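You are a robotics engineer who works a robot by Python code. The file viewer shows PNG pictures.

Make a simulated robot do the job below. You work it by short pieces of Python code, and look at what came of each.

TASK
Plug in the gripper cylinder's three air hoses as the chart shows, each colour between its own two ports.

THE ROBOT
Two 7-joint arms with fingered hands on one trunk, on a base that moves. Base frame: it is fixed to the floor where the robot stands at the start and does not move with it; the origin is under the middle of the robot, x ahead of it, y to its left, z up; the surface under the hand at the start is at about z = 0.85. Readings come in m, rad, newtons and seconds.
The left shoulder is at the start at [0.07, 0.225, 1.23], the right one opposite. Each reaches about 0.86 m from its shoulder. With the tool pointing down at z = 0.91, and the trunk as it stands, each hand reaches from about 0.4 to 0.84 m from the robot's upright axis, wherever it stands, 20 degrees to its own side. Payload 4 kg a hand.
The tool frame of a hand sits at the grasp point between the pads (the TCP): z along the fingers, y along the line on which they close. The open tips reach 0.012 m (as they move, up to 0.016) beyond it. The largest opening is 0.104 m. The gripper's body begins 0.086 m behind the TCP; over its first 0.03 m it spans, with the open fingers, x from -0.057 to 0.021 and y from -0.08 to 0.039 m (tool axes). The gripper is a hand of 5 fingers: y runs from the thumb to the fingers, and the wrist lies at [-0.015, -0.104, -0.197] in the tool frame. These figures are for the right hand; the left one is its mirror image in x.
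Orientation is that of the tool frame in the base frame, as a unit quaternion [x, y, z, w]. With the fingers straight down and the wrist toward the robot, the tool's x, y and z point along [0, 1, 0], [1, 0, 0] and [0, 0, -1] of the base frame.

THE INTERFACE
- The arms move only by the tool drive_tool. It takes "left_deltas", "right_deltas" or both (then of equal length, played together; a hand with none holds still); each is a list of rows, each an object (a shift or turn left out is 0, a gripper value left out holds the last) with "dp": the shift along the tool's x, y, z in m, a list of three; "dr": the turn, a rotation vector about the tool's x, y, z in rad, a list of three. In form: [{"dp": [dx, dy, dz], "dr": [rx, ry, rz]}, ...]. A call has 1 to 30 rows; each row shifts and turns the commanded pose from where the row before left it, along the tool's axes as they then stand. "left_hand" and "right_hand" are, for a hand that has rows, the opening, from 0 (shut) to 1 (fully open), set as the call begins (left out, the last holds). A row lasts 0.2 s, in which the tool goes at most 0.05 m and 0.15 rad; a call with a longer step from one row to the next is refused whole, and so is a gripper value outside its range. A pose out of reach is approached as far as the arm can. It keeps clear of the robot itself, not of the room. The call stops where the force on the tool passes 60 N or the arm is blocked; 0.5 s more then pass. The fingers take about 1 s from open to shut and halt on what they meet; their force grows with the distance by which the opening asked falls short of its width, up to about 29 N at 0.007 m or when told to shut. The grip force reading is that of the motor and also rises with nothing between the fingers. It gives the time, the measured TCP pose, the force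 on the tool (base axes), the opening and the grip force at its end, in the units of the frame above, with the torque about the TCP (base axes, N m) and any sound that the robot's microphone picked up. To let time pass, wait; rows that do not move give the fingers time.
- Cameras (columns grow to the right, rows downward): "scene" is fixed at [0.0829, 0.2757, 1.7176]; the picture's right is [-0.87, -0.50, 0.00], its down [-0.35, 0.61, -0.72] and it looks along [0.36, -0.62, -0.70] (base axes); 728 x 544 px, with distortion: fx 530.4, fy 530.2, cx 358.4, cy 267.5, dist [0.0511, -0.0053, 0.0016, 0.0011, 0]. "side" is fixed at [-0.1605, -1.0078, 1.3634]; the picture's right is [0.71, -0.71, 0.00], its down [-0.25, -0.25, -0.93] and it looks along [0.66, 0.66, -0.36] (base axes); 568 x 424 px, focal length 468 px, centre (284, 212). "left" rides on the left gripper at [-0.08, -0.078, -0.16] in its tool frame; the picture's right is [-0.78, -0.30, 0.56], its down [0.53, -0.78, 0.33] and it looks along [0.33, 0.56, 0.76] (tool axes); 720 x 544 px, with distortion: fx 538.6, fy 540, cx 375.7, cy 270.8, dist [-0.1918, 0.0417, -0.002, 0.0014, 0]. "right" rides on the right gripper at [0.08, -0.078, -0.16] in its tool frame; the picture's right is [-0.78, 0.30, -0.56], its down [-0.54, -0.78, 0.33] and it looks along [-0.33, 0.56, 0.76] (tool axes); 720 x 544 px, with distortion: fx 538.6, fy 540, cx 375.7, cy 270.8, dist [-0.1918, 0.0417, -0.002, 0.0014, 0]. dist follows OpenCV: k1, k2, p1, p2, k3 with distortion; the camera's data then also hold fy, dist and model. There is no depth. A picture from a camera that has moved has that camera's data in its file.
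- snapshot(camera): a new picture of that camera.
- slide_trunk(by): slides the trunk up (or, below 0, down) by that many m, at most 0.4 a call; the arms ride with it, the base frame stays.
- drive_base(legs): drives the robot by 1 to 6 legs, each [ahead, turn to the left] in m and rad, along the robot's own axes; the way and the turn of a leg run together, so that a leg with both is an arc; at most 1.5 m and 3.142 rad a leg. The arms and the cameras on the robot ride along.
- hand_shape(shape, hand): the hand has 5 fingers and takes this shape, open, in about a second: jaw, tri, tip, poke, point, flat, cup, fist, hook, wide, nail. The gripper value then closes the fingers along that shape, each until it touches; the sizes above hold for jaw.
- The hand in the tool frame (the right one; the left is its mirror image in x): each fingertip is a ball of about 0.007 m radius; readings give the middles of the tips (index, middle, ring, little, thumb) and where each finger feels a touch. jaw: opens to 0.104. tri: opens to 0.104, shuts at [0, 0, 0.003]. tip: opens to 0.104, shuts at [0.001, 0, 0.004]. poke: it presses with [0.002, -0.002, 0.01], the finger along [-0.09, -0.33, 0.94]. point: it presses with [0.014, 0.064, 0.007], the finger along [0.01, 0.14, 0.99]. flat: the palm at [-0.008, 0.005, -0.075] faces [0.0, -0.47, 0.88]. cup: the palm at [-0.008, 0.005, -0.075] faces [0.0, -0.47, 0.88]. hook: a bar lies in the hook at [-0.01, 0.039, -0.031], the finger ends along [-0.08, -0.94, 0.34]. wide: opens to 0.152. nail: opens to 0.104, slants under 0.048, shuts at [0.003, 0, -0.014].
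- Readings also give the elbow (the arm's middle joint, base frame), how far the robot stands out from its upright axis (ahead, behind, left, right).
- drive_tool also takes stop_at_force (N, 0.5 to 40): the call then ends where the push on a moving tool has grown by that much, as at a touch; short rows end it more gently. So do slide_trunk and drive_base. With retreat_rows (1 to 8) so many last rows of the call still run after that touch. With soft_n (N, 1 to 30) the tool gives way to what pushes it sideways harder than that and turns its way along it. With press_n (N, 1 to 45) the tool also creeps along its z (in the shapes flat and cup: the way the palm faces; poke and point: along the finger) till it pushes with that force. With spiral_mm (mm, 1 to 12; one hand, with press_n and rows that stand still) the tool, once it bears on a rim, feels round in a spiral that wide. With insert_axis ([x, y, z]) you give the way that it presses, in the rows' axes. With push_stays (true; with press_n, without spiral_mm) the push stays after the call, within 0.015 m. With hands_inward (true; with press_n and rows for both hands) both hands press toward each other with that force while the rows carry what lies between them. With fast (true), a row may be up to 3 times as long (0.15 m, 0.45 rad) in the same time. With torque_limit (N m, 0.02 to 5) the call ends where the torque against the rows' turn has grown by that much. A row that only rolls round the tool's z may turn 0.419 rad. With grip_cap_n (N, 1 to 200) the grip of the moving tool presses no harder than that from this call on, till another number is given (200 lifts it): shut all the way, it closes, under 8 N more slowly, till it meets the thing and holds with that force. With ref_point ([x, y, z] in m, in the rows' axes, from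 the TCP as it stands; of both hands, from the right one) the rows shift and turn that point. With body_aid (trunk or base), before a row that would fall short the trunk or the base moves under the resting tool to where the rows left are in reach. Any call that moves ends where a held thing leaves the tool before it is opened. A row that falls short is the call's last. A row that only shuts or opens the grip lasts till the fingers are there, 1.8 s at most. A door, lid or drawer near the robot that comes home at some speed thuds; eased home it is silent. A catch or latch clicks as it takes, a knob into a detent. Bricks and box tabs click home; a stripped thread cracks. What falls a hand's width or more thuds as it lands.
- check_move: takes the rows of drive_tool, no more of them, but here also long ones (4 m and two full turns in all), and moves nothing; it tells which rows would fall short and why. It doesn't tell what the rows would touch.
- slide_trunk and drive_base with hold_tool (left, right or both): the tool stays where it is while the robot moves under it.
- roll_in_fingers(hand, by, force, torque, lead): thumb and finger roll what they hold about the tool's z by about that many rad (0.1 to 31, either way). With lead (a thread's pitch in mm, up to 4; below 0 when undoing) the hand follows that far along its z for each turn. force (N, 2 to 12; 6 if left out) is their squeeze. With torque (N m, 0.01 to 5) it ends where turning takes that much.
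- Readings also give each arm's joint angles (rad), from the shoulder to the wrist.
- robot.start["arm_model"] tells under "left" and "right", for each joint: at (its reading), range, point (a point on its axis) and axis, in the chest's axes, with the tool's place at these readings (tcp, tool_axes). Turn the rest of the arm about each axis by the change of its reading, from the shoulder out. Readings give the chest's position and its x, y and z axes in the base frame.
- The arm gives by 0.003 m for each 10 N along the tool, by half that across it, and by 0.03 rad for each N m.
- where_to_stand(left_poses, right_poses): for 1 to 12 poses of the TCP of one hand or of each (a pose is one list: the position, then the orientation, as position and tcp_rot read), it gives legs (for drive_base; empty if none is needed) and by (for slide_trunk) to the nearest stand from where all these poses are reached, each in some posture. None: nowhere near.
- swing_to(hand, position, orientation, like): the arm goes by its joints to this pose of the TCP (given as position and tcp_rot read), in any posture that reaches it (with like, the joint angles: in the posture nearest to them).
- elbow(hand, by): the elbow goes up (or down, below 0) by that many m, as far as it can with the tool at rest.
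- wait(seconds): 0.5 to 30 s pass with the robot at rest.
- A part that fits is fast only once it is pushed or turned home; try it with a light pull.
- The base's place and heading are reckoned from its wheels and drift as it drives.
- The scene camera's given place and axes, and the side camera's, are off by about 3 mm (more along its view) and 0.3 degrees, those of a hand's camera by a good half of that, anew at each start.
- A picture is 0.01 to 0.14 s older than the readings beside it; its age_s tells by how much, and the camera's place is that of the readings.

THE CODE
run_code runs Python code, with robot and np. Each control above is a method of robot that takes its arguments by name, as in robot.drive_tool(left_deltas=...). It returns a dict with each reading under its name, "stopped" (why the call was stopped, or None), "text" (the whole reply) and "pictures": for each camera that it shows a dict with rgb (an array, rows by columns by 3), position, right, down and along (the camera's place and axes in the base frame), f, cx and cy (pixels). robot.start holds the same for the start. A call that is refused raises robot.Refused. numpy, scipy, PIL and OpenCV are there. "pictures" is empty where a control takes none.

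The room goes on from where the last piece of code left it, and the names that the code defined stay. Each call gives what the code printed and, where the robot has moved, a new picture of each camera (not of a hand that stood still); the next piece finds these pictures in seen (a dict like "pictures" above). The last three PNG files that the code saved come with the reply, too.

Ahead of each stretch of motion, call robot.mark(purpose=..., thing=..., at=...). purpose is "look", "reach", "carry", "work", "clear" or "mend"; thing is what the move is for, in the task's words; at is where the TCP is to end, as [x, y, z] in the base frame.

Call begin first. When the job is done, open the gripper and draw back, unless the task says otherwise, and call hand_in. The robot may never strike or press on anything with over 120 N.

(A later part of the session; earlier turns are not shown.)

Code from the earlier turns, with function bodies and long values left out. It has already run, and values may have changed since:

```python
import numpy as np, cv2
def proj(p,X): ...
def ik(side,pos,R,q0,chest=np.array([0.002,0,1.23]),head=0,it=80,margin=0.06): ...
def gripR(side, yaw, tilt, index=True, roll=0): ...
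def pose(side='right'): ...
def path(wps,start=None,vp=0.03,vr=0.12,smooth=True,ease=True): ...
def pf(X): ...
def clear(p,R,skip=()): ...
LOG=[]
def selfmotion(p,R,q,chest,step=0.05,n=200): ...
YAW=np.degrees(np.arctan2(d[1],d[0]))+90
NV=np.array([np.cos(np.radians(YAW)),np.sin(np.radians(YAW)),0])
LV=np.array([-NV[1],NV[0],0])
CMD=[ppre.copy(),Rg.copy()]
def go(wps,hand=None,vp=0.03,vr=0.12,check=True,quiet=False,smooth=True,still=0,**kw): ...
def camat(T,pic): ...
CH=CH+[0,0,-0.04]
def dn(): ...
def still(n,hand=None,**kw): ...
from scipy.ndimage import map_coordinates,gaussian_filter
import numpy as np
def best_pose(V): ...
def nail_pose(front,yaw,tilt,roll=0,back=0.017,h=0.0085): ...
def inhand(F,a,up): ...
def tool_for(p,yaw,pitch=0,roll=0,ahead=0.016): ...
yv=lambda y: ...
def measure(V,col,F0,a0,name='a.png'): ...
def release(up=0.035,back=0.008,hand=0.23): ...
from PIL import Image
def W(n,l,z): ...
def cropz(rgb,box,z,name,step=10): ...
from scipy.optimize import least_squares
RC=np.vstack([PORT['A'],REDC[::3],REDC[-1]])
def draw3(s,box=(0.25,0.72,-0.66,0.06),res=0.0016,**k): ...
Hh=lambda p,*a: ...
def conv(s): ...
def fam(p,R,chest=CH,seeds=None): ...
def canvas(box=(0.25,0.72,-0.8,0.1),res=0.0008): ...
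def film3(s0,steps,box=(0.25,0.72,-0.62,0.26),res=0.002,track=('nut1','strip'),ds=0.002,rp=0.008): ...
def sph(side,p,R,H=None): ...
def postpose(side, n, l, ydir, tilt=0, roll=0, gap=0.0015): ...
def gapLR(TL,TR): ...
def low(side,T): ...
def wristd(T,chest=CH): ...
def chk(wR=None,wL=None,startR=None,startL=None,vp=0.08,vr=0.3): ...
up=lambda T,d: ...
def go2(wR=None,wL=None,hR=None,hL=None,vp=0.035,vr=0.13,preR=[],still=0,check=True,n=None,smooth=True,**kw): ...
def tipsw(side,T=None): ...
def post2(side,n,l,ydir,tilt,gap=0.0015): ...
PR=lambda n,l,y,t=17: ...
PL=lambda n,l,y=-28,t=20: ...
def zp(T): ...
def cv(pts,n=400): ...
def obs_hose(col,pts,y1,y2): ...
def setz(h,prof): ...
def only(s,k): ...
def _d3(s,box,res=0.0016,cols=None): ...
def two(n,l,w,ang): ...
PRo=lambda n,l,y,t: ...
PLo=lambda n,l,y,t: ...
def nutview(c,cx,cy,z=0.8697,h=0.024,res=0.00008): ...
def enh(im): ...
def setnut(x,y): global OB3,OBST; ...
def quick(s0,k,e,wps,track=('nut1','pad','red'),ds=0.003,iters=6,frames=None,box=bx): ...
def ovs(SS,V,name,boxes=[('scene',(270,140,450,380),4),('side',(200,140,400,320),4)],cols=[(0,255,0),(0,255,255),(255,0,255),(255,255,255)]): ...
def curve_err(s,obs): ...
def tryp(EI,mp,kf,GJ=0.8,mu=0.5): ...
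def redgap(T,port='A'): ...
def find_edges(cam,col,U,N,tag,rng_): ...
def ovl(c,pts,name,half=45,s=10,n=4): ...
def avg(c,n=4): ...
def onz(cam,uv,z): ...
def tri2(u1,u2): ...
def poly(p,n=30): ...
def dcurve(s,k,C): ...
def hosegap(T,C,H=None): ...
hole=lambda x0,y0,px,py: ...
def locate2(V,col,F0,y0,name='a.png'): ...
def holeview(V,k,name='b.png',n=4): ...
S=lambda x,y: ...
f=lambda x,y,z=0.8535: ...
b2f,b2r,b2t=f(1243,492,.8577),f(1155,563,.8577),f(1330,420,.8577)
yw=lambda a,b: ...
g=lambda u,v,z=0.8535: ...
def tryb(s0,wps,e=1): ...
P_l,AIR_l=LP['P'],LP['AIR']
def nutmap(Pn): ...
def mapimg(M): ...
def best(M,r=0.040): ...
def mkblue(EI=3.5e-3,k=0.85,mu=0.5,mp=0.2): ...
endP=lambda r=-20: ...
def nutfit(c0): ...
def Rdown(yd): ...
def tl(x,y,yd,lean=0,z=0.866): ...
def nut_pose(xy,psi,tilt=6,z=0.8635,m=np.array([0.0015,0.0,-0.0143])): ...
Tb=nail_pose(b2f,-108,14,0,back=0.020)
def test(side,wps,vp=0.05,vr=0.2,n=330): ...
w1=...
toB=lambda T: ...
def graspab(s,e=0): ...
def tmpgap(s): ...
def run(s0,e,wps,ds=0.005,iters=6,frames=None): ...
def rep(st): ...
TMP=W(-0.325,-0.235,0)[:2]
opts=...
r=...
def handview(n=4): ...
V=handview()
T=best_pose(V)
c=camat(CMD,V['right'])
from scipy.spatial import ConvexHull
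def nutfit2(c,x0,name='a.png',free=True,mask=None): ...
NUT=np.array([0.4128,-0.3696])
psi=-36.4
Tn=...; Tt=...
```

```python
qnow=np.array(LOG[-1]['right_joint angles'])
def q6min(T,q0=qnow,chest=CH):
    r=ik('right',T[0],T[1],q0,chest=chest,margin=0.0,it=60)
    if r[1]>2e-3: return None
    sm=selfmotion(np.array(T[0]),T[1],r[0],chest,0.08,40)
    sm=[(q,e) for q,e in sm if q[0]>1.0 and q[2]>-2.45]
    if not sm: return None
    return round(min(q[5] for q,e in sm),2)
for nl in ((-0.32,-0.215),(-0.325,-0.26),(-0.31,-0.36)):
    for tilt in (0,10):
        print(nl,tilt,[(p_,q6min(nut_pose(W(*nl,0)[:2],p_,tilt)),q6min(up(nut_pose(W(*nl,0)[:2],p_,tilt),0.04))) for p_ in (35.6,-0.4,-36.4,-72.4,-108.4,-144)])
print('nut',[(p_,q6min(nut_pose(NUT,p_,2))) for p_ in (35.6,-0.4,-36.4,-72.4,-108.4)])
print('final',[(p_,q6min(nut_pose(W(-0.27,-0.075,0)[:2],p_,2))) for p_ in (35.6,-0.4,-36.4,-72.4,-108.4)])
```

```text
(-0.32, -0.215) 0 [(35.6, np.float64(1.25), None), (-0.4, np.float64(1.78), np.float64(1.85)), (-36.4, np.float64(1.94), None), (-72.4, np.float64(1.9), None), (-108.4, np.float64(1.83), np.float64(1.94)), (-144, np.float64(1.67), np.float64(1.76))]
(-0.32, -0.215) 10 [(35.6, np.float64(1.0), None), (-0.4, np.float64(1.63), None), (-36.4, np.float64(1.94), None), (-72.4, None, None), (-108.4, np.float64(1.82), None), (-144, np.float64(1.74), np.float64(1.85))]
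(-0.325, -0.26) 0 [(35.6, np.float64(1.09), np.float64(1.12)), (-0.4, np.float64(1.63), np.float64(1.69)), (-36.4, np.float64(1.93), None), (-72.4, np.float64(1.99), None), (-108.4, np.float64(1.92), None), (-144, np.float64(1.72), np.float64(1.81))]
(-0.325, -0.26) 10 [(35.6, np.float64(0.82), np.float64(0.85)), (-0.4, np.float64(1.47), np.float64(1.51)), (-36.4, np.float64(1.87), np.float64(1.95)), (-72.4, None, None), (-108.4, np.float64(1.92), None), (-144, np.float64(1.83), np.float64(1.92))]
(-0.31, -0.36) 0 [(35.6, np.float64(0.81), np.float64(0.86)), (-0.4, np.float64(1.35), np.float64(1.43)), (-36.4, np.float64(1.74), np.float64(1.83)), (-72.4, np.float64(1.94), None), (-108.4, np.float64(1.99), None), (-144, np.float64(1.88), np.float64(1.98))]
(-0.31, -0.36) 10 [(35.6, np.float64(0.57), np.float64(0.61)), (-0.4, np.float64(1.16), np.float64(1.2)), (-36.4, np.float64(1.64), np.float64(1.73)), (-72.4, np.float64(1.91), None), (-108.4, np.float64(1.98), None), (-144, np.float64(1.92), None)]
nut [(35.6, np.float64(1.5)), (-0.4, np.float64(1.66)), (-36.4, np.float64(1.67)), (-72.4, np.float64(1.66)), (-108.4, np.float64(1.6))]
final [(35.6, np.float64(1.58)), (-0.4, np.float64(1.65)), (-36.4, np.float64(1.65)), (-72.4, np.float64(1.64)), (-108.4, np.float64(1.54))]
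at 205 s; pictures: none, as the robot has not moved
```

```python
TMP=W(-0.322,-0.255,0)[:2]
Tn=nut_pose(NUT,-36.4,3);Tt=nut_pose(TMP,-2.4,3)
mid=(W(-0.305,-0.17,0.868),gripR('right',-10,3,True,0))
toB=lambda T:[(W(-0.27,-0.14,0.915),gripR('right',-15,5,True,0)),(W(-0.27,0.0,0.925),gripR('right',-60,10,True,0)),up(T,0.06),T]
print(round(wristd(Tt),3),hosegap(Tt,RC),test('right',[Tn,up(Tn,0.02),mid,up(Tt,0.018),Tt,up(Tt,0.04)]+toB(Tb),vp=0.03,vr=0.14,n=300))
for T_ in path([up(Tn,0.02),mid,up(Tt,0.018),Tt,up(Tt,0.04)]+toB(Tb),start=Tn,vp=0.04,vr=0.2): print(pf(T_[0])[0].round(3),clear(*T_,skip=('table',))[0],hosegap(T_,RC),q6min(T_),round(wristd(T_),3))
```

```text
0.276 (0.05, 0) 30 rows: every row is in reach
[-0.242 -0.101  0.861] ('jaw', (0.107, 15)) (0.0774, 6) 1.69 0.383
[-0.262 -0.123  0.869] ('jaw', (0.147, 15)) (0.0651, 6) 1.77 0.345
[-0.288 -0.152  0.868] ('jaw', (0.181, 13)) (0.0472, 5) 1.83 0.301
[-0.307 -0.184  0.868] ('jaw', (0.215, 13)) (0.0357, 5) 1.91 0.273
[-0.316 -0.222  0.867] ('sol', (0.241, 13)) (0.0396, 1) 1.8 0.269
[-0.322 -0.25   0.862] ('sol', (0.249, 13)) (0.0496, 1) 1.66 0.272
[-0.322 -0.254  0.873] ('sol', (0.253, 13)) (0.0521, 1) 1.66 0.271
[-0.313 -0.235  0.893] ('sol', (0.247, 13)) (0.0497, 1) 1.79 0.27
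[-0.298 -0.2    0.901] ('sol', (0.232, 13)) (0.049, 5) 1.98 0.277
[-0.282 -0.165  0.909] ('jaw', (0.203, 13)) (0.0628, 5) None 0.291
[-0.271 -0.13   0.915] ('jaw', (0.176, 13)) (0.0879, 5) None 0.309
[-0.27  -0.095  0.918] ('jaw', (0.157, 13)) (0.1178, 5) 1.79 0.33
[-0.27  -0.06   0.921] ('jaw', (0.138, 15)) (0.1511, 5) 1.72 0.355
[-0.27  -0.025  0.923] ('jaw', (0.12, 15)) (0.1867, 5) 1.69 0.382
[-0.276  0.01   0.923] ('jaw', (0.107, 14)) (0.2236, 0) 1.63 0.403
[-0.291  0.045  0.92 ] ('jaw', (0.106, 14)) (0.2547, 2) 1.55 0.415
[-0.307  0.081  0.916] ('jaw', (0.104, 15)) (0.2777, 13) 1.5 0.426
[-0.323  0.117  0.912] ('jaw', (0.103, 15)) (0.2998, 13) 1.42 0.436
[-0.339  0.152  0.908] ('jaw', (0.103, 15)) (0.3246, 13) 1.36 0.444
[-0.352  0.18   0.896] ('jaw', (0.099, 15)) (0.3418, 13) 1.28 0.45
[-0.355  0.185  0.863] ('jaw', (0.082, 15)) (0.3323, 13) 1.21 0.454
[-0.355  0.185  0.844] ('jaw', (0.074, 15)) (0.3252, 13) 1.19 0.458
at 205 s; pictures: scene, side
```

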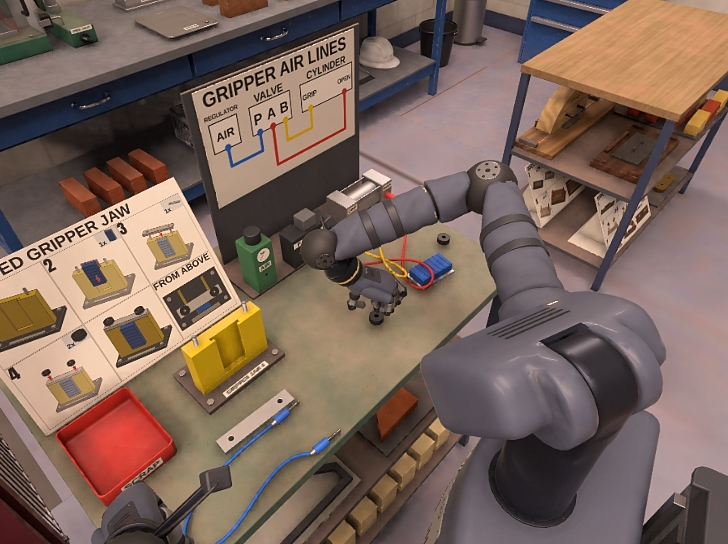

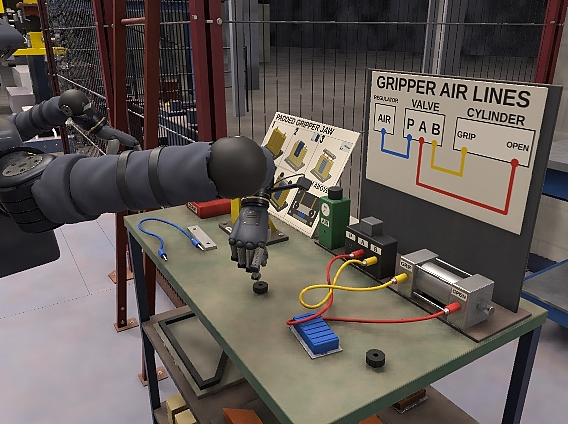

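```python
print([(q6min(tool_for(*a)),round(wristd(tool_for(*a)),2)) for a in opts['l']])
Tn=nut_pose(NUT,-36.4,3,z=0.863,m=np.array([0.0018,-0.0003,-0.0143]))
robot.mark(purpose='mend',thing='nut nudged by the yellow hose',at=[float(x) for x in Tn[0]])
r=go([up(Tn,0.02),Tn],vp=0.008,vr=0.08,stop_at_force=3.0,quiet=True,smooth=False);print(r['stopped'],r['right_position'],Tn[0],r.get('right_touch'))
if r['stopped'] is None:
    r=still(2,hand=0.2,grip_cap_n=5)
V=handview();c=camat(CMD,V['right']);cropz(V['right']['rgb'],(290,250,470,460),5,'b.png')
```

```text
[(np.float64(1.22), np.float64(0.45)), (np.float64(1.36), np.float64(0.42)), (np.float64(1.57), np.float64(0.41)), (np.float64(1.81), np.float64(0.35)), (np.float64(1.86), np.float64(0.38)), (np.float64(1.73), np.float64(0.48)), (np.float64(1.65), np.float64(0.54))]
None [0.4126, -0.3682, 0.8489] [ 0.4118 -0.3692  0.8486] None
stopped None t 209.0
  right_position [0.4126, -0.3681, 0.8489]
  right_tcp_rot [0.949, -0.315, 0.025, 0.006]
  right_contact_force [-0.8, -0.3, 0.3]
  right_torque [0.04, -0.01, 0.01]
  right_opening 0.0274
  right_gripper_force 4.7
  right_joint angles [1.827, 0.977, -2.136, 1.948, -1.607, 1.836, 0.017]
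  right_elbow [0.2621, -0.4898, 1.159]
  chest position [-0.0003, -0.0002, 1.1199]
  tips [0.0033, 0.02, -0.0141] [0.0017, -0.0221, -0.0158]
  > right_mean force: [0.03, -0.12, -0.02]
  > right_touch: [[0.0028, 0.016, -0.0136], -, -, -, [0.0023, -0.0157, -0.0152]]
  > right joints allow a turn about the tool's z of: [3.491, -2.618]
at 209 s; pictures: scene, right, side, b.png
```

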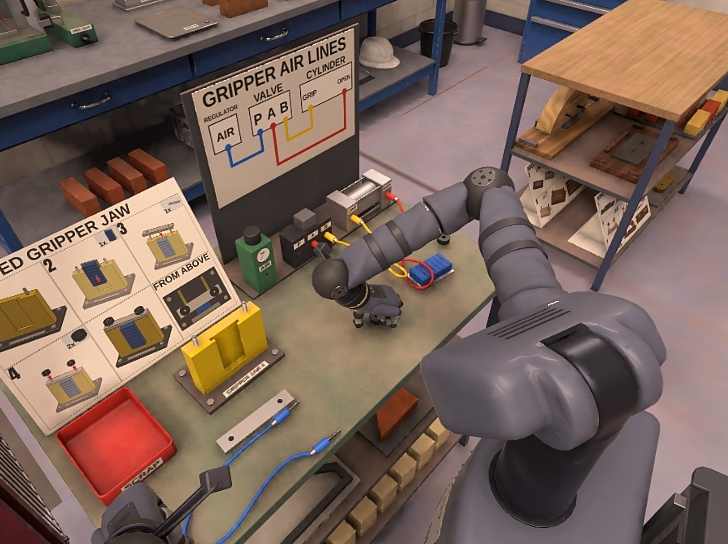

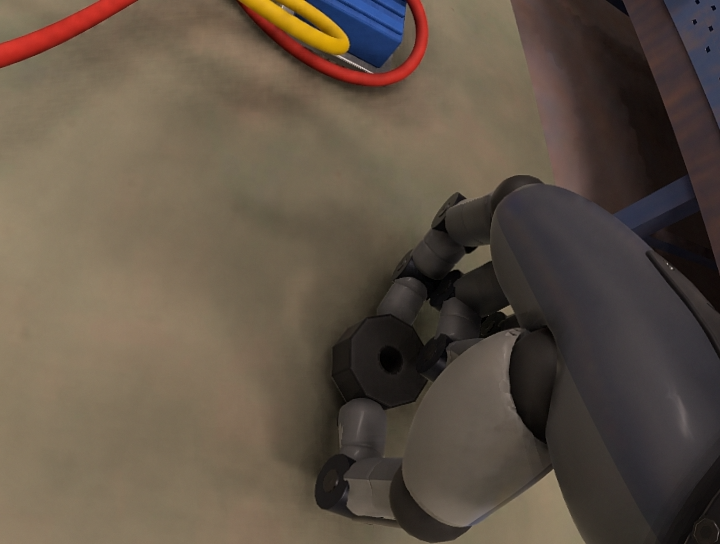

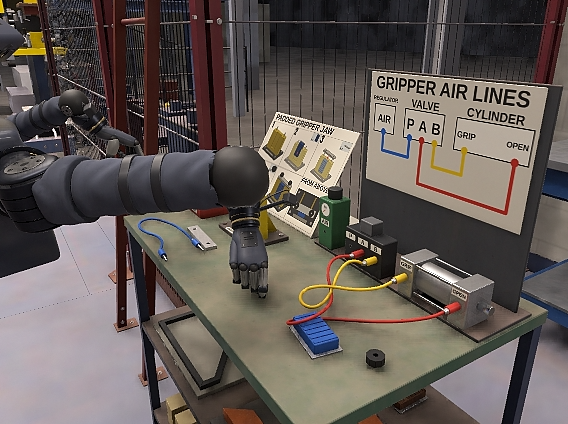

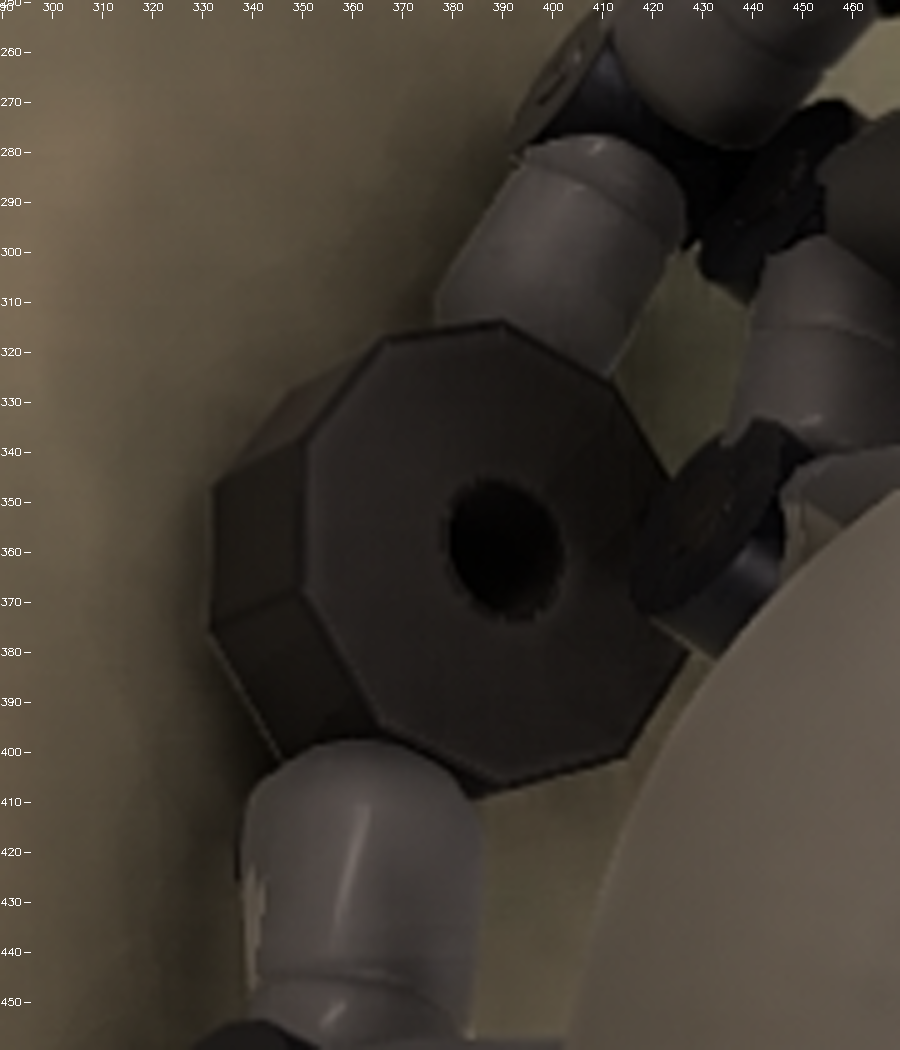

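```python
def nutverts(c,uvs,z=0.869):
    X=np.array([onz(c,u,z)[:2] for u in uvs]);o=least_squares(lambda x:np.hypot(*(X-x[:2]).T)-x[2],np.r_[X.mean(0),0.016]).x
    a=np.degrees(np.arctan2(*(X-o[:2]).T[::-1]));m=np.degrees(np.angle(np.exp(1j*np.radians(a*10)).mean()))/10;print('centre',o.round(4),'vertex %.1f'%m);return o[:2],m
nc,nv=nutverts(c,[(390,313.5),(411.5,324.5),(366,317),(350.5,337.5),(350,367.5),(365,394),(391,407),(414.5,401)])
mN=CMD[1].T@(np.r_[nc,0.863]-CMD[0]);print(mN)
dpsi=34.2-nv
Tt=nut_pose(TMP,-36.4+dpsi,3,z=0.863,m=mN)
pre=[up(CMD,0.004),up(CMD,0.011)]
mid=(W(-0.305,-0.17,0.868),gripR('right',-10,3,True,0))
robot.mark(purpose='mend',thing='nut nudged by the yellow hose',at=[float(x) for x in Tt[0]])
r=go2(wR=[up(CMD,0.02),mid,up(Tt,0.016),up(Tt,0.005)],preR=pre,vp=0.02,vr=0.09)
V=handview();cropz(V['right']['rgb'],(290,250,470,460),5,'b.png')
```

```text
centre [ 0.4134 -0.3699  0.0159] vertex 2.0
[ 0.0025 -0.0004 -0.0143]
right [0.2901, -0.5049, 0.8515] err mm [-1.4 -0.1 -2.1] rot [ 2.  0. -0.] F [1.2, -0.3, -0.3] nail 0.0272 q [1.789, 1.836, -2.032, 2.381, -2.337, 1.794, -0.934] elbow [0.0059, -0.5482, 1.0959]
left [0.4228, 0.1689, 0.9989] err mm [ 2.8 -1.1 -1.1] rot [-4.  7. -8.] F [0.3, 0.2, -0.3] tip 0.0463 q [1.258, 1.134, -0.923, 2.386, 1.316, -1.395, 1.038] elbow [0.2222, 0.5223, 1.0804]
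rows 14 stopped None t 212.2 [] [0.0001, 0.0004, 1.1166]
at 212 s; pictures: scene, right, side, b.png
```

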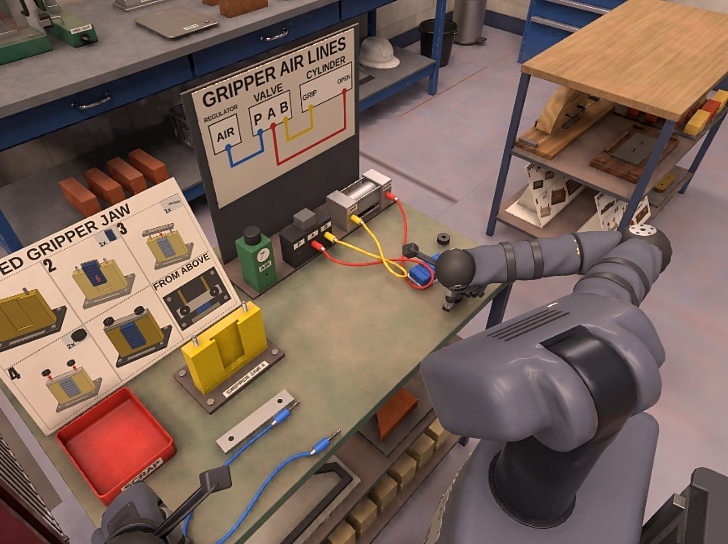

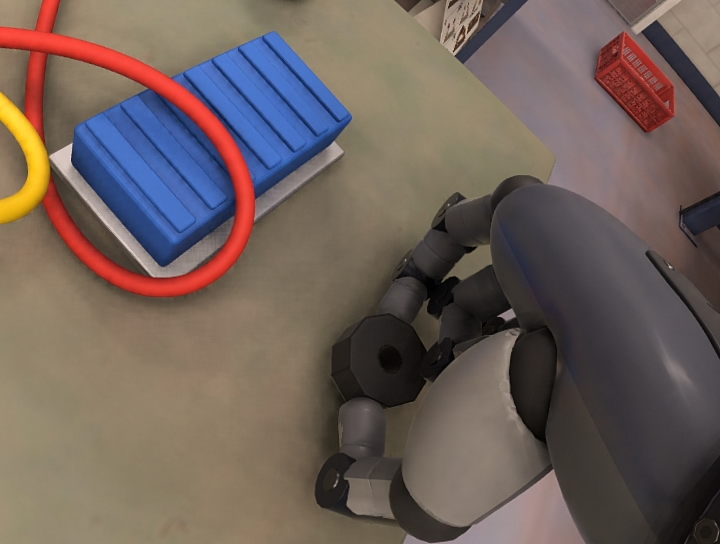

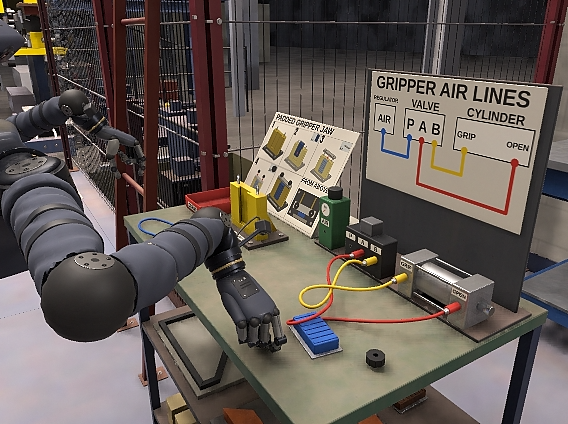

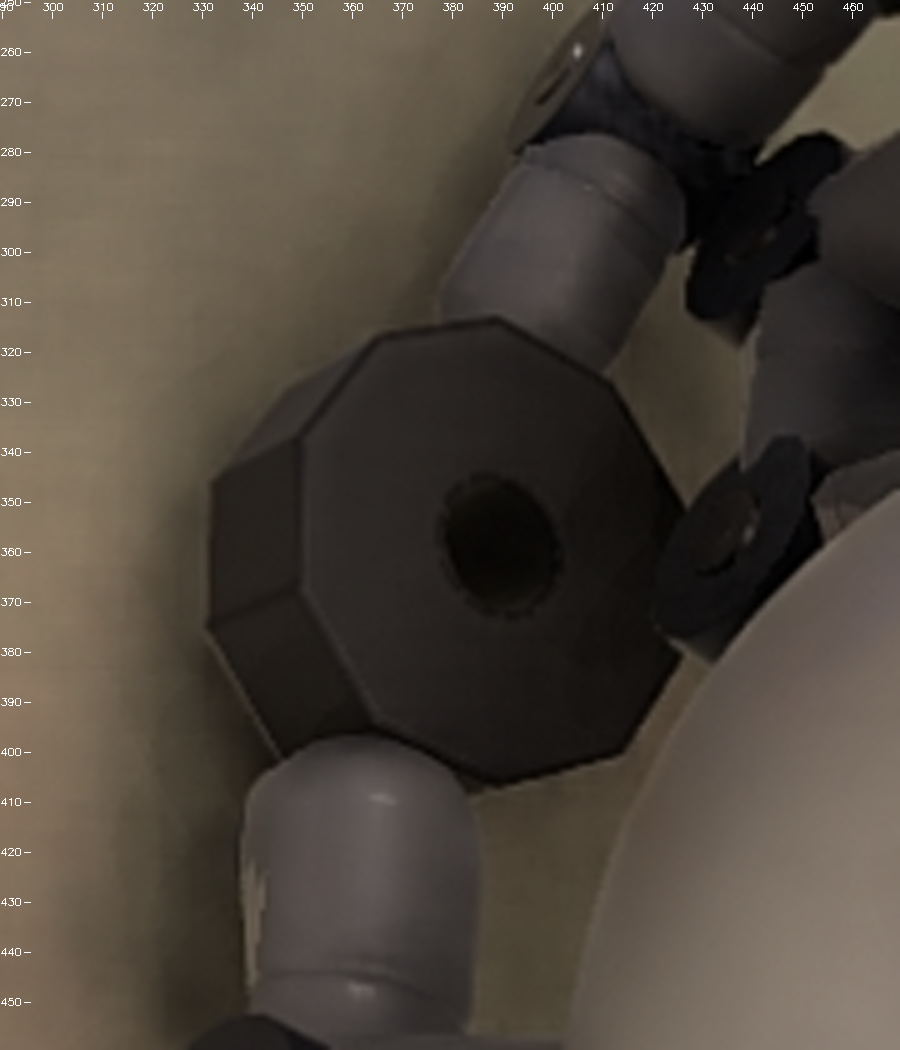

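```python
r=go([up(CMD,-0.006)],vp=0.002,stop_at_force=1.5,quiet=True,smooth=False);print(r['stopped'],r['right_position'],r['right_contact_force'])
if r['right_position'][2]<0.8500:
    r=still(2,hand=0.40)
V=handview();T=best_pose(V);print((T[0]-CMD[0])*1e3);CMD[:]=[(2*T[0]+CMD[0])/3,T[1]];c=camat(CMD,V['right']);cropz(V['right']['rgb'],(290,250,470,460),5,'b.png')
Tb=nail_pose(b2f,-108,14,0,back=0.020)
wB=[up(CMD,0.036),(W(-0.27,-0.14,0.91),gripR('right',-12,5,True,0)),(W(-0.27,0.0,0.92),gripR('right',-60,10,True,0)),(up(Tb,0.06)[0]+0.03*(NV*.5-LV),gripR('right',-100,14,True,0)),up(Tb,0.04)]
go2(wR=wB,vp=0.03,vr=0.12,check='only');
```

```text
stopped in row 5 (right hand): the force on the tool changed by as much as was asked; the commanded pose now lies on the row's line, as far along as the tool got [0.2915, -0.5053, 0.8486] [0.4, -0.2, 1.3]
stopped None t 215.5
  right_position [0.2915, -0.5055, 0.8483]
  right_tcp_rot [0.999, -0.038, 0.027, 0.0]
  right_contact_force [0.4, -0.1, -1.2]
  right_torque [0.0, 0.01, 0.0]
  right_opening 0.0413
  right_gripper_force 0.0
  right_joint angles [1.778, 1.833, -2.042, 2.377, -2.346, 1.782, -0.922]
  right_elbow [0.0058, -0.5492, 1.0934]
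  chest position [-0.0001, 0.0005, 1.1166]
  tips [0.001, 0.0285, -0.0142] [0.0008, -0.0289, -0.0151]
  > right_mean force: [-0.04, -0.03, 0.27]
  > right joints allow a turn about the tool's z of: [4.538, -1.571]
[0.2483 0.4629 0.0824]
21 every row is in reach
right fingertips at the last pose, as now bent (base frame): [[0.335, -0.057, 0.898], [0.371, -0.05, 0.929], [0.379, -0.034, 0.932], [0.385, -0.021, 0.936], [0.39, -0.074, 0.899]]
at 216 s; pictures: scene, right, side, b.png
```

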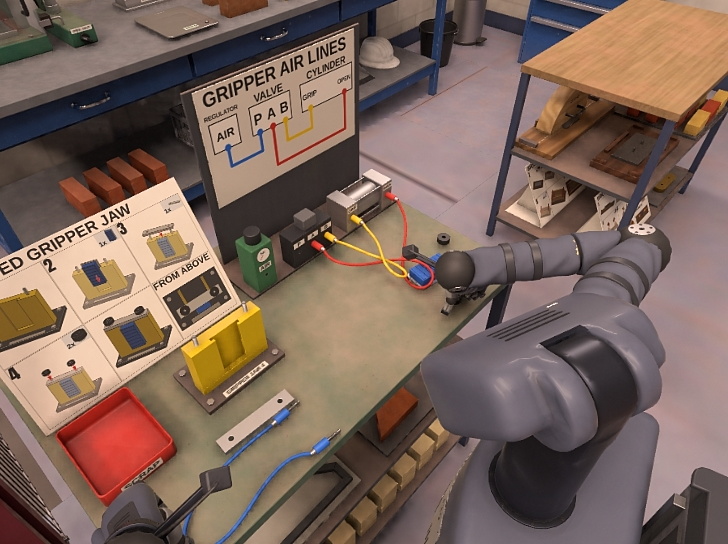

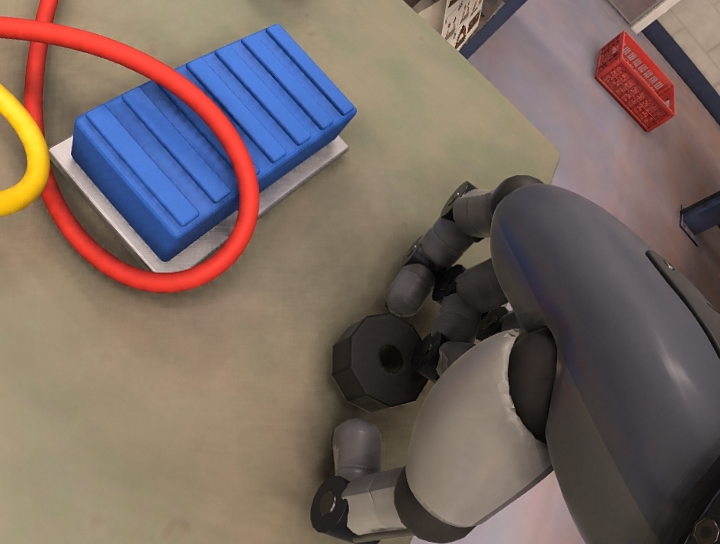

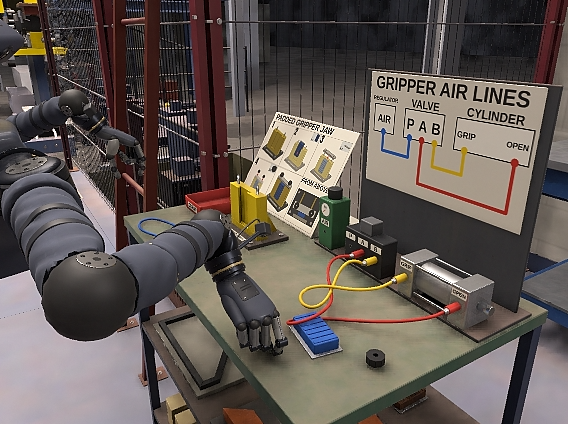

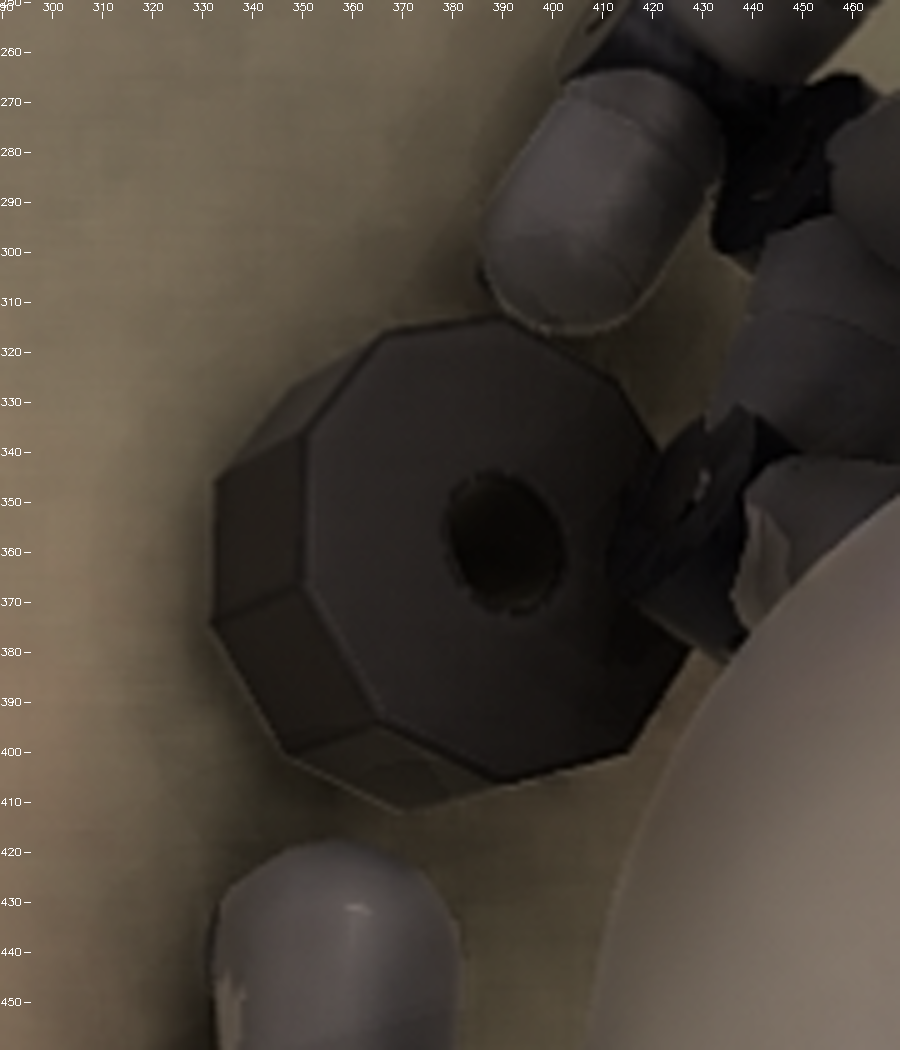

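```python
ncT,nvT=nutverts(c,[(389.5,312.5),(412.5,325),(366,316),(350.5,336.5),(350,366.5),(365,393.5),(391,406),(415,399.5)])
TtA=[CMD[0].copy(),CMD[1].copy()]
THING='blue hose'
pre=[up(CMD,0.007),up(CMD,0.021)]
robot.mark(purpose='reach',thing=THING,at=[float(x) for x in wB[-1][0]])
r=go2(wR=wB,preR=pre,vp=0.03,vr=0.12)
V=handview();T=best_pose(V);print((T[0]-CMD[0])*1e3);CMD[:]=[(2*T[0]+CMD[0])/3,T[1]]
FB2,yB2=locate2(V,'blue',b2f,-108)
```

```text
centre [ 0.2935 -0.505   0.0158] vertex -1.9
right [0.3618, -0.0667, 0.8837] err mm [-0.8  2.  -0.2] rot [3. 1. 1.] F [-0.7, 0.1, -1.1] nail 0.0413 q [1.794, 0.333, -1.983, 1.707, -0.735, 1.456, 1.532] elbow [0.383, -0.314, 1.1783]
left [0.4228, 0.1688, 0.999] err mm [ 2.8 -1.2 -1. ] rot [-3.  6. -8.] F [-0.8, 0.2, 0.0] tip 0.0463 q [1.265, 1.133, -0.92, 2.384, 1.323, -1.401, 1.038] elbow [0.2194, 0.5195, 1.0817]
rows 23 stopped None t 220.6 [] [-0.0014, -0.0006, 1.1146]
[-0.498   1.0658 -0.0746]
free [ 0.3576 -0.0877  0.8585] pitch 1.0 yaw -107.7
   res {np.str_('bs'): (-0.0, 26), np.str_('fr'): (-0.01, 13), np.str_('ps'): (0.01, 24), np.str_('rr'): (0.0, 14)} cost 7.4 {}
origin 178 291
[ 0.3575 -0.0876  0.858 ] -107.94450872567064 0.5082817417875939
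at 221 s; pictures: scene, right, side, a.png
```

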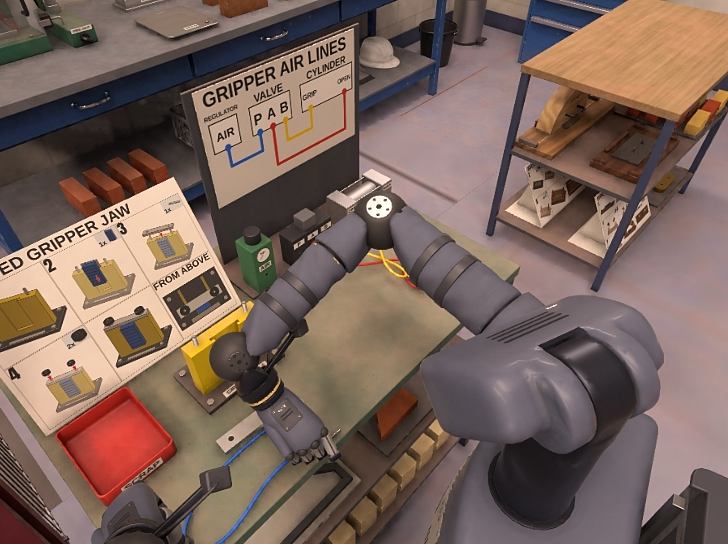

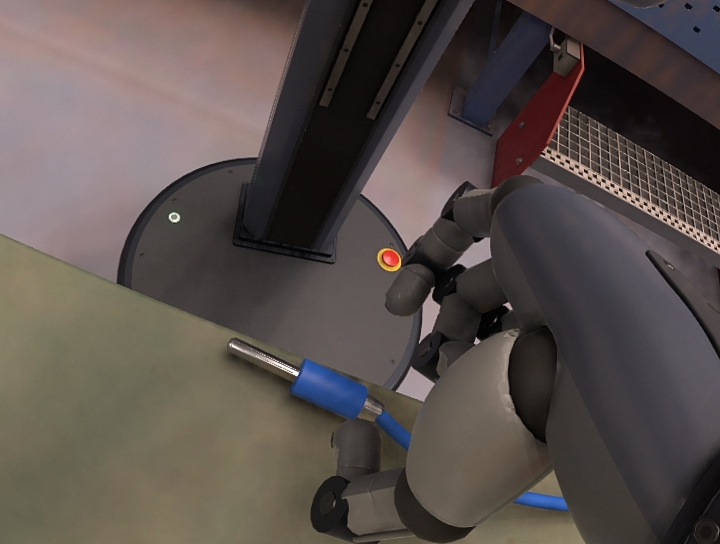

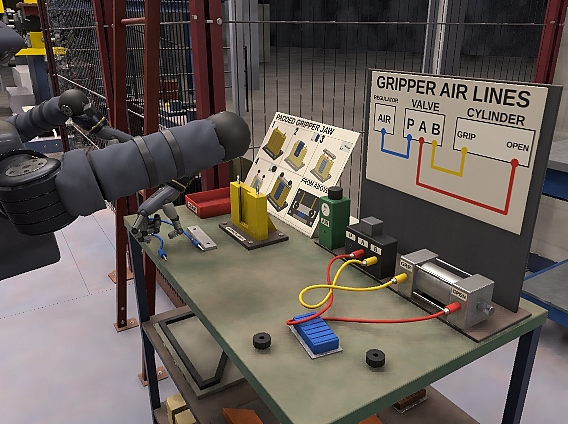

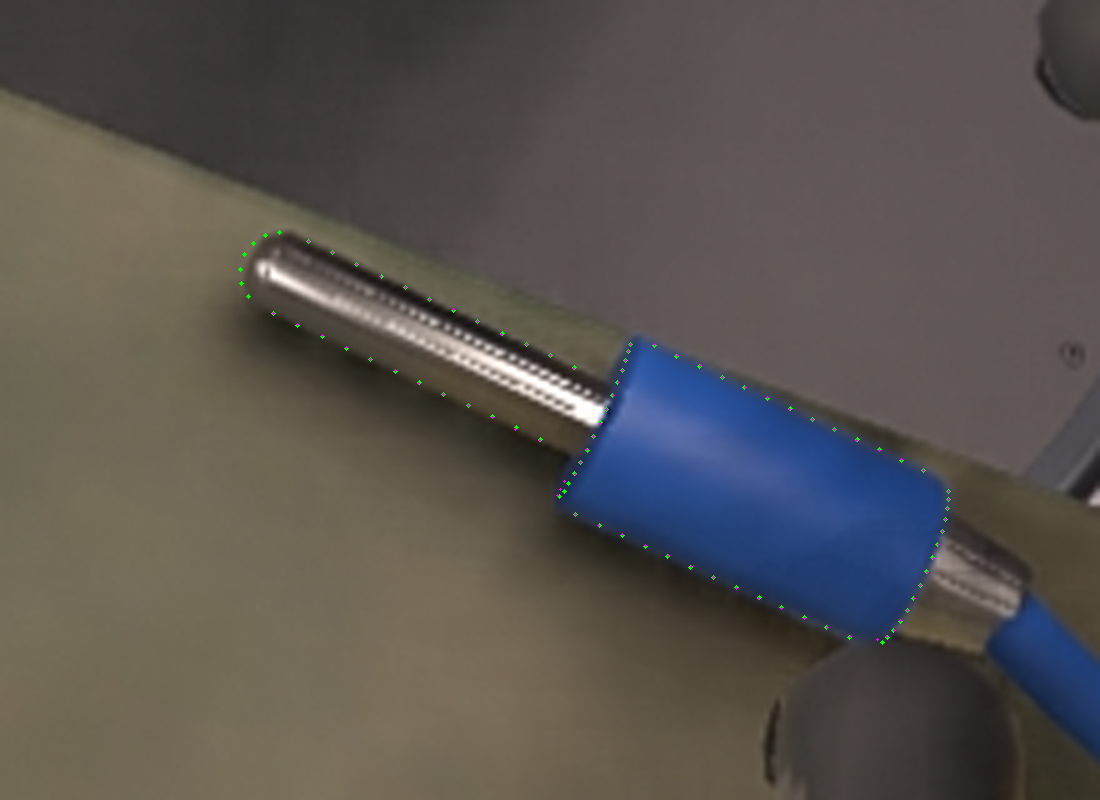

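```python
def pick(F,y,tilt=12,back=0.020,roll=0,cap=8,hand=None,bias=0):
    pg,Rg=nail_pose(F,y,tilt,roll,back=back);pg=pg+bias*yv(y+90)
    robot.mark(purpose='reach',thing=THING,at=[float(x) for x in pg])
    r=go([(pg+[0,0,0.016],Rg),(pg+[0,0,-0.003],Rg)],hand=hand,vp=0.005,vr=0.03,stop_at_force=3.0,quiet=True,smooth=False)
    print('touch',r['right_position'],pg,r.get('right_touch'),r['stopped'],r['right_opening'])
    if r['right_position'][2]>pg[2]+0.003: print('too high');return r
    r=still(4,hand=0.0,grip_cap_n=cap,press_n=3,insert_axis=dn())
    CMD[:]=[np.r_[pg[:2],r['right_position'][2]-0.0007],pose()[1]]
    return r
Tg=nail_pose(FB2,yB2,14,0,back=0.020)
print(test('right',[Tg]+[tool_for(*a) for a in opts['l']],vp=0.025,vr=0.1))
r=pick(FB2,yB2,tilt=14,hand=0.21,bias=0.001)
V=handview()
F0=Tg[1].T@(FB2-Tg[0]);a0=Tg[1].T@yv(yB2)
Fh,ah=measure(V,'blue',F0,a0)
```

```text
29 rows: every row is in reach
touch [0.3629, -0.0678, 0.8433] [ 0.3636 -0.0691  0.8439] [[-0.0014, 0.014, -0.0078], None, None, None, None] stopped in row 10 (right hand): the force on the tool changed by as much as was asked; the commanded pose now lies on the row's line, as far along as the tool got 0.0227
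stopped None t 225.2
  right_position [0.3626, -0.069, 0.8427]
  right_tcp_rot [-0.584, 0.803, -0.074, -0.098]
  right_contact_force [1.3, 0.2, 3.6]
  right_torque [0.0, 0.06, -0.01]
  right_opening 0.0104
  right_gripper_force 7.9
  right_joint angles [1.721, 0.314, -2.025, 1.676, -0.796, 1.408, 1.504]
  right_elbow [0.3874, -0.3111, 1.1502]
  chest position [-0.0017, -0.0002, 1.1146]
  tips [0.0036, 0.0115, -0.0147] [0.0031, -0.0143, -0.0159]
  > right_mean force: [0.29, 0.12, 3.03]
  > right_touch: [[0.0019, 0.0088, -0.0121], -, -, -, [0.0032, -0.0079, -0.0149]]
  > right joints allow a turn about the tool's z of: [1.396, -4.712]
F [ 0.0235 -0.0014 -0.0101] tip [ 0.0497 -0.0023 -0.0041] pinch [ 0.005  -0.0008 -0.0142] tilt 12.7 yaw -1.9
F [ 0.0236 -0.0015 -0.0102] tip [ 0.0498 -0.0024 -0.0043] pinch [ 0.0051 -0.0008 -0.0143] tilt 12.6 yaw -2.0
   res {np.str_('bs'): (0.0, 20), np.str_('fr'): (-0.09, 12), np.str_('ps'): (-0.06, 24), np.str_('rr'): (-0.02, 13)} cost 8.6 {}
origin 205 253
F [ 0.0235 -0.0014 -0.01  ] tip [ 0.0497 -0.0023 -0.0041] pinch [ 0.005  -0.0008 -0.0142] tilt 12.7 yaw -1.9
at 225 s; pictures: scene, right, side, a.png
```

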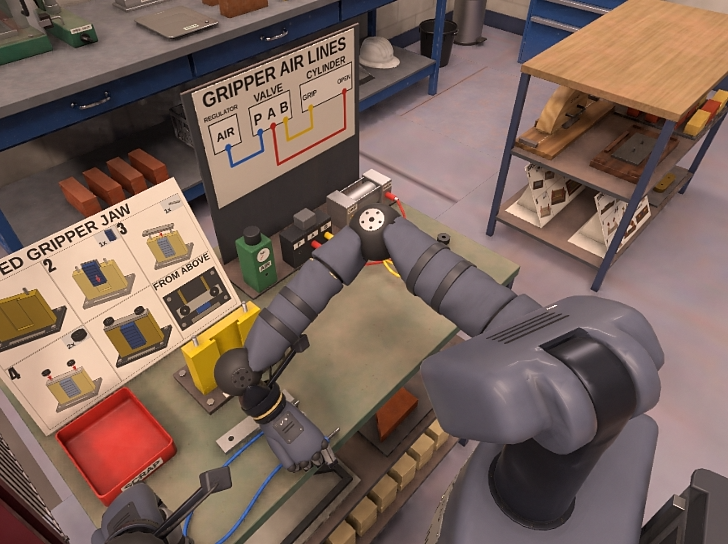

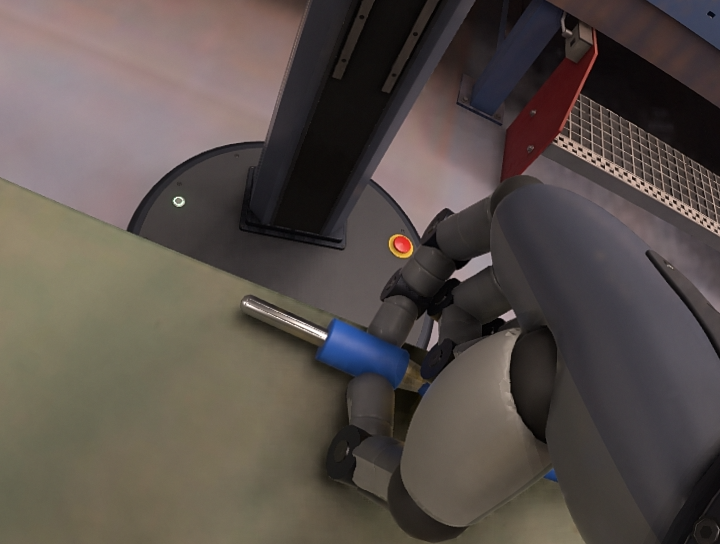

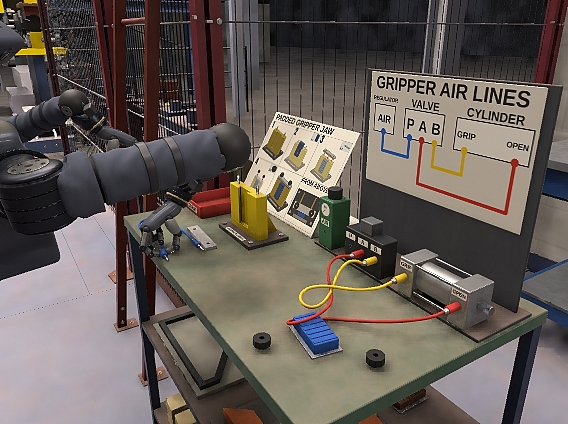

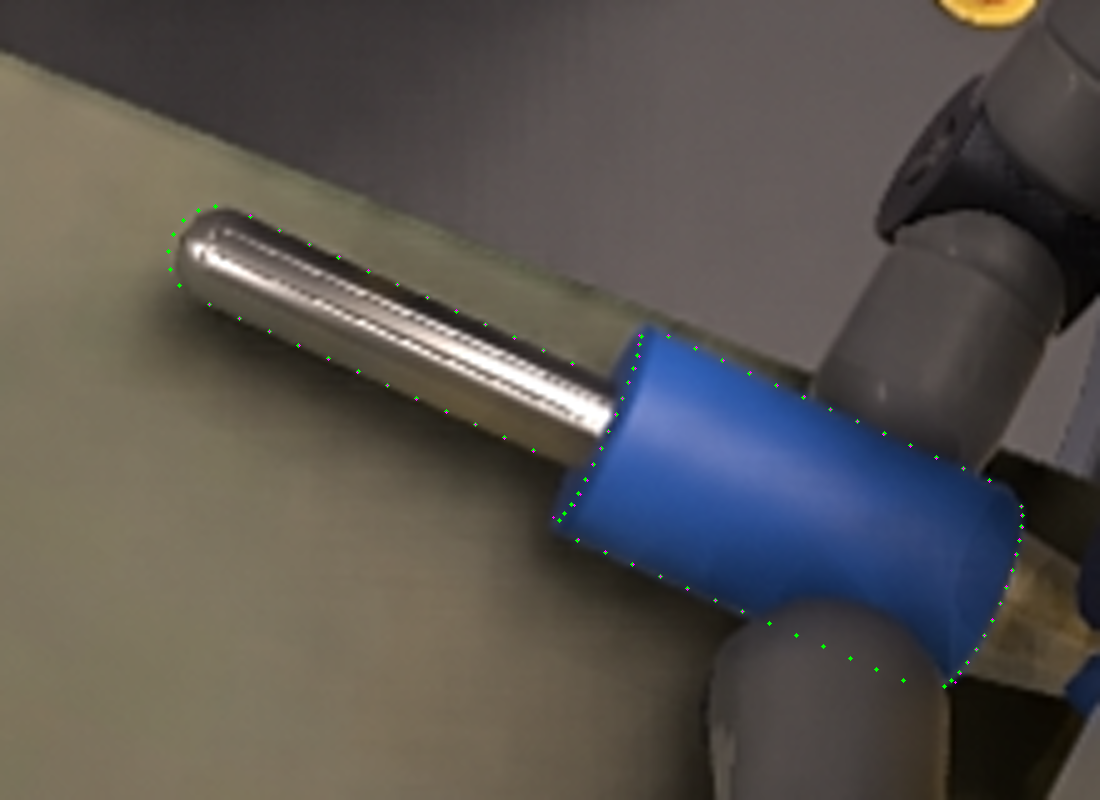

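```python
HOLD=inhand(Fh,ah,CMD[1].T@np.array([0,0,1.]))
for roll in (-16,-20,-24,-28):
    for pitch in (0,-8):
        Th=tool_for(W(-0.016+0.004,P_l,0.9),YAW,pitch,roll);Ta=tool_for(W(-0.07,P_l,0.9),YAW,pitch,roll)
        print(roll,pitch,clear(*Th),redgap(Th,'A'),hosegap(Th,RC),hosegap(Ta,RC),q6min(Th))
pc=CMD[0]+CMD[1]@(Fh-0.016*ah)
wp=[(pc+[0,0,0.025],yB2),(W(-0.318,0.06,0.895),-118),(W(-0.31,-0.04,0.905),-108)]
w=[tool_for(*a) for a in wp];w[0]=up(CMD,0.025)
pre=[up(CMD,0.004),up(CMD,0.011)]
robot.mark(purpose='carry',thing=THING,at=[float(x) for x in w[-1][0]])
r=go2(wR=w,preR=pre,vp=0.02,vr=0.1,grip_cap_n=16)
V=handview();Fh2,ah2=measure(V,'blue',Fh,ah)
```

```text
-16 0 [('knob', (-0.002, 13)), ('card', (0.009, 13)), ('valve', (0.01, 0))] (0.0, 5) (0.003, 5) (0.0036, 5) 1.6
-16 -8 [('knob', (-0.009, 13)), ('card', (-0.0, 15)), ('reg', (0.008, 4))] (0.0009, 5) (0.0039, 5) (0.004, 5) 1.63
-20 0 [('knob', (-0.008, 13)), ('card', (0.0, 13)), ('valve', (0.01, 0))] (0.0026, 5) (0.0056, 5) (0.0051, 1) 1.66
-20 -8 [('knob', (-0.013, 13)), ('card', (0.0, 13)), ('reg', (0.006, 13))] (0.0035, 5) (0.0064, 5) (0.0053, 1) 1.69
-24 0 [('knob', (-0.008, 13)), ('card', (-0.008, 13)), ('jaw', (-0.003, 15))] (0.0052, 5) (0.0081, 5) (0.0062, 1) 1.69
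-24 -8 [('knob', (-0.01, 13)), ('card', (-0.008, 13)), ('reg', (-0.001, 13))] (0.006, 5) (0.009, 5) (0.0062, 1) 1.71
-28 0 [('jaw', (-0.016, 15)), ('card', (-0.016, 13)), ('knob', (-0.002, 13))] (0.0077, 5) (0.0107, 5) (0.0074, 1) 1.75
-28 -8 [('card', (-0.016, 13)), ('jaw', (-0.012, 15)), ('reg', (-0.005, 13))] (0.0085, 5) (0.0115, 5) (0.0072, 1) 1.76
right [0.3551, -0.2946, 0.8904] err mm [-0.1 -1.3  0.4] rot [ 0. -4.  2.] F [0.5, 0.2, -0.5] nail 0.0097 q [1.909, 0.962, -2.119, 1.897, -0.944, 1.688, 1.236] elbow [0.2641, -0.4878, 1.1718]
left [0.4226, 0.1689, 0.999] err mm [ 2.6 -1.1 -1. ] rot [-4.  7. -8.] F [-0.7, 0.3, 0.1] tip 0.0463 q [1.265, 1.133, -0.92, 2.384, 1.323, -1.401, 1.038] elbow [0.2194, 0.5195, 1.0817]
rows 16 stopped None t 228.8 [] [-0.0016, -0.0005, 1.1145]
F [ 0.0238 -0.0021 -0.0109] tip [ 0.0503 -0.004  -0.0067] pinch [ 0.0051 -0.0008 -0.0139] tilt 9.1 yaw -4.1
F [ 0.0238 -0.0022 -0.0109] tip [ 0.0503 -0.0041 -0.0067] pinch [ 0.0051 -0.0008 -0.0139] tilt 9.1 yaw -4.1
   res {np.str_('bs'): (-0.01, 20), np.str_('fr'): (-0.03, 6), np.str_('ps'): (-0.0, 24), np.str_('rr'): (0.02, 14)} cost 8.4 {}
origin 204 254
F [ 0.0238 -0.0021 -0.0109] tip [ 0.0503 -0.004  -0.0067] pinch [ 0.0051 -0.0008 -0.0139] tilt 9.0 yaw -4.1
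at 229 s; pictures: scene, right, side, a.png
```

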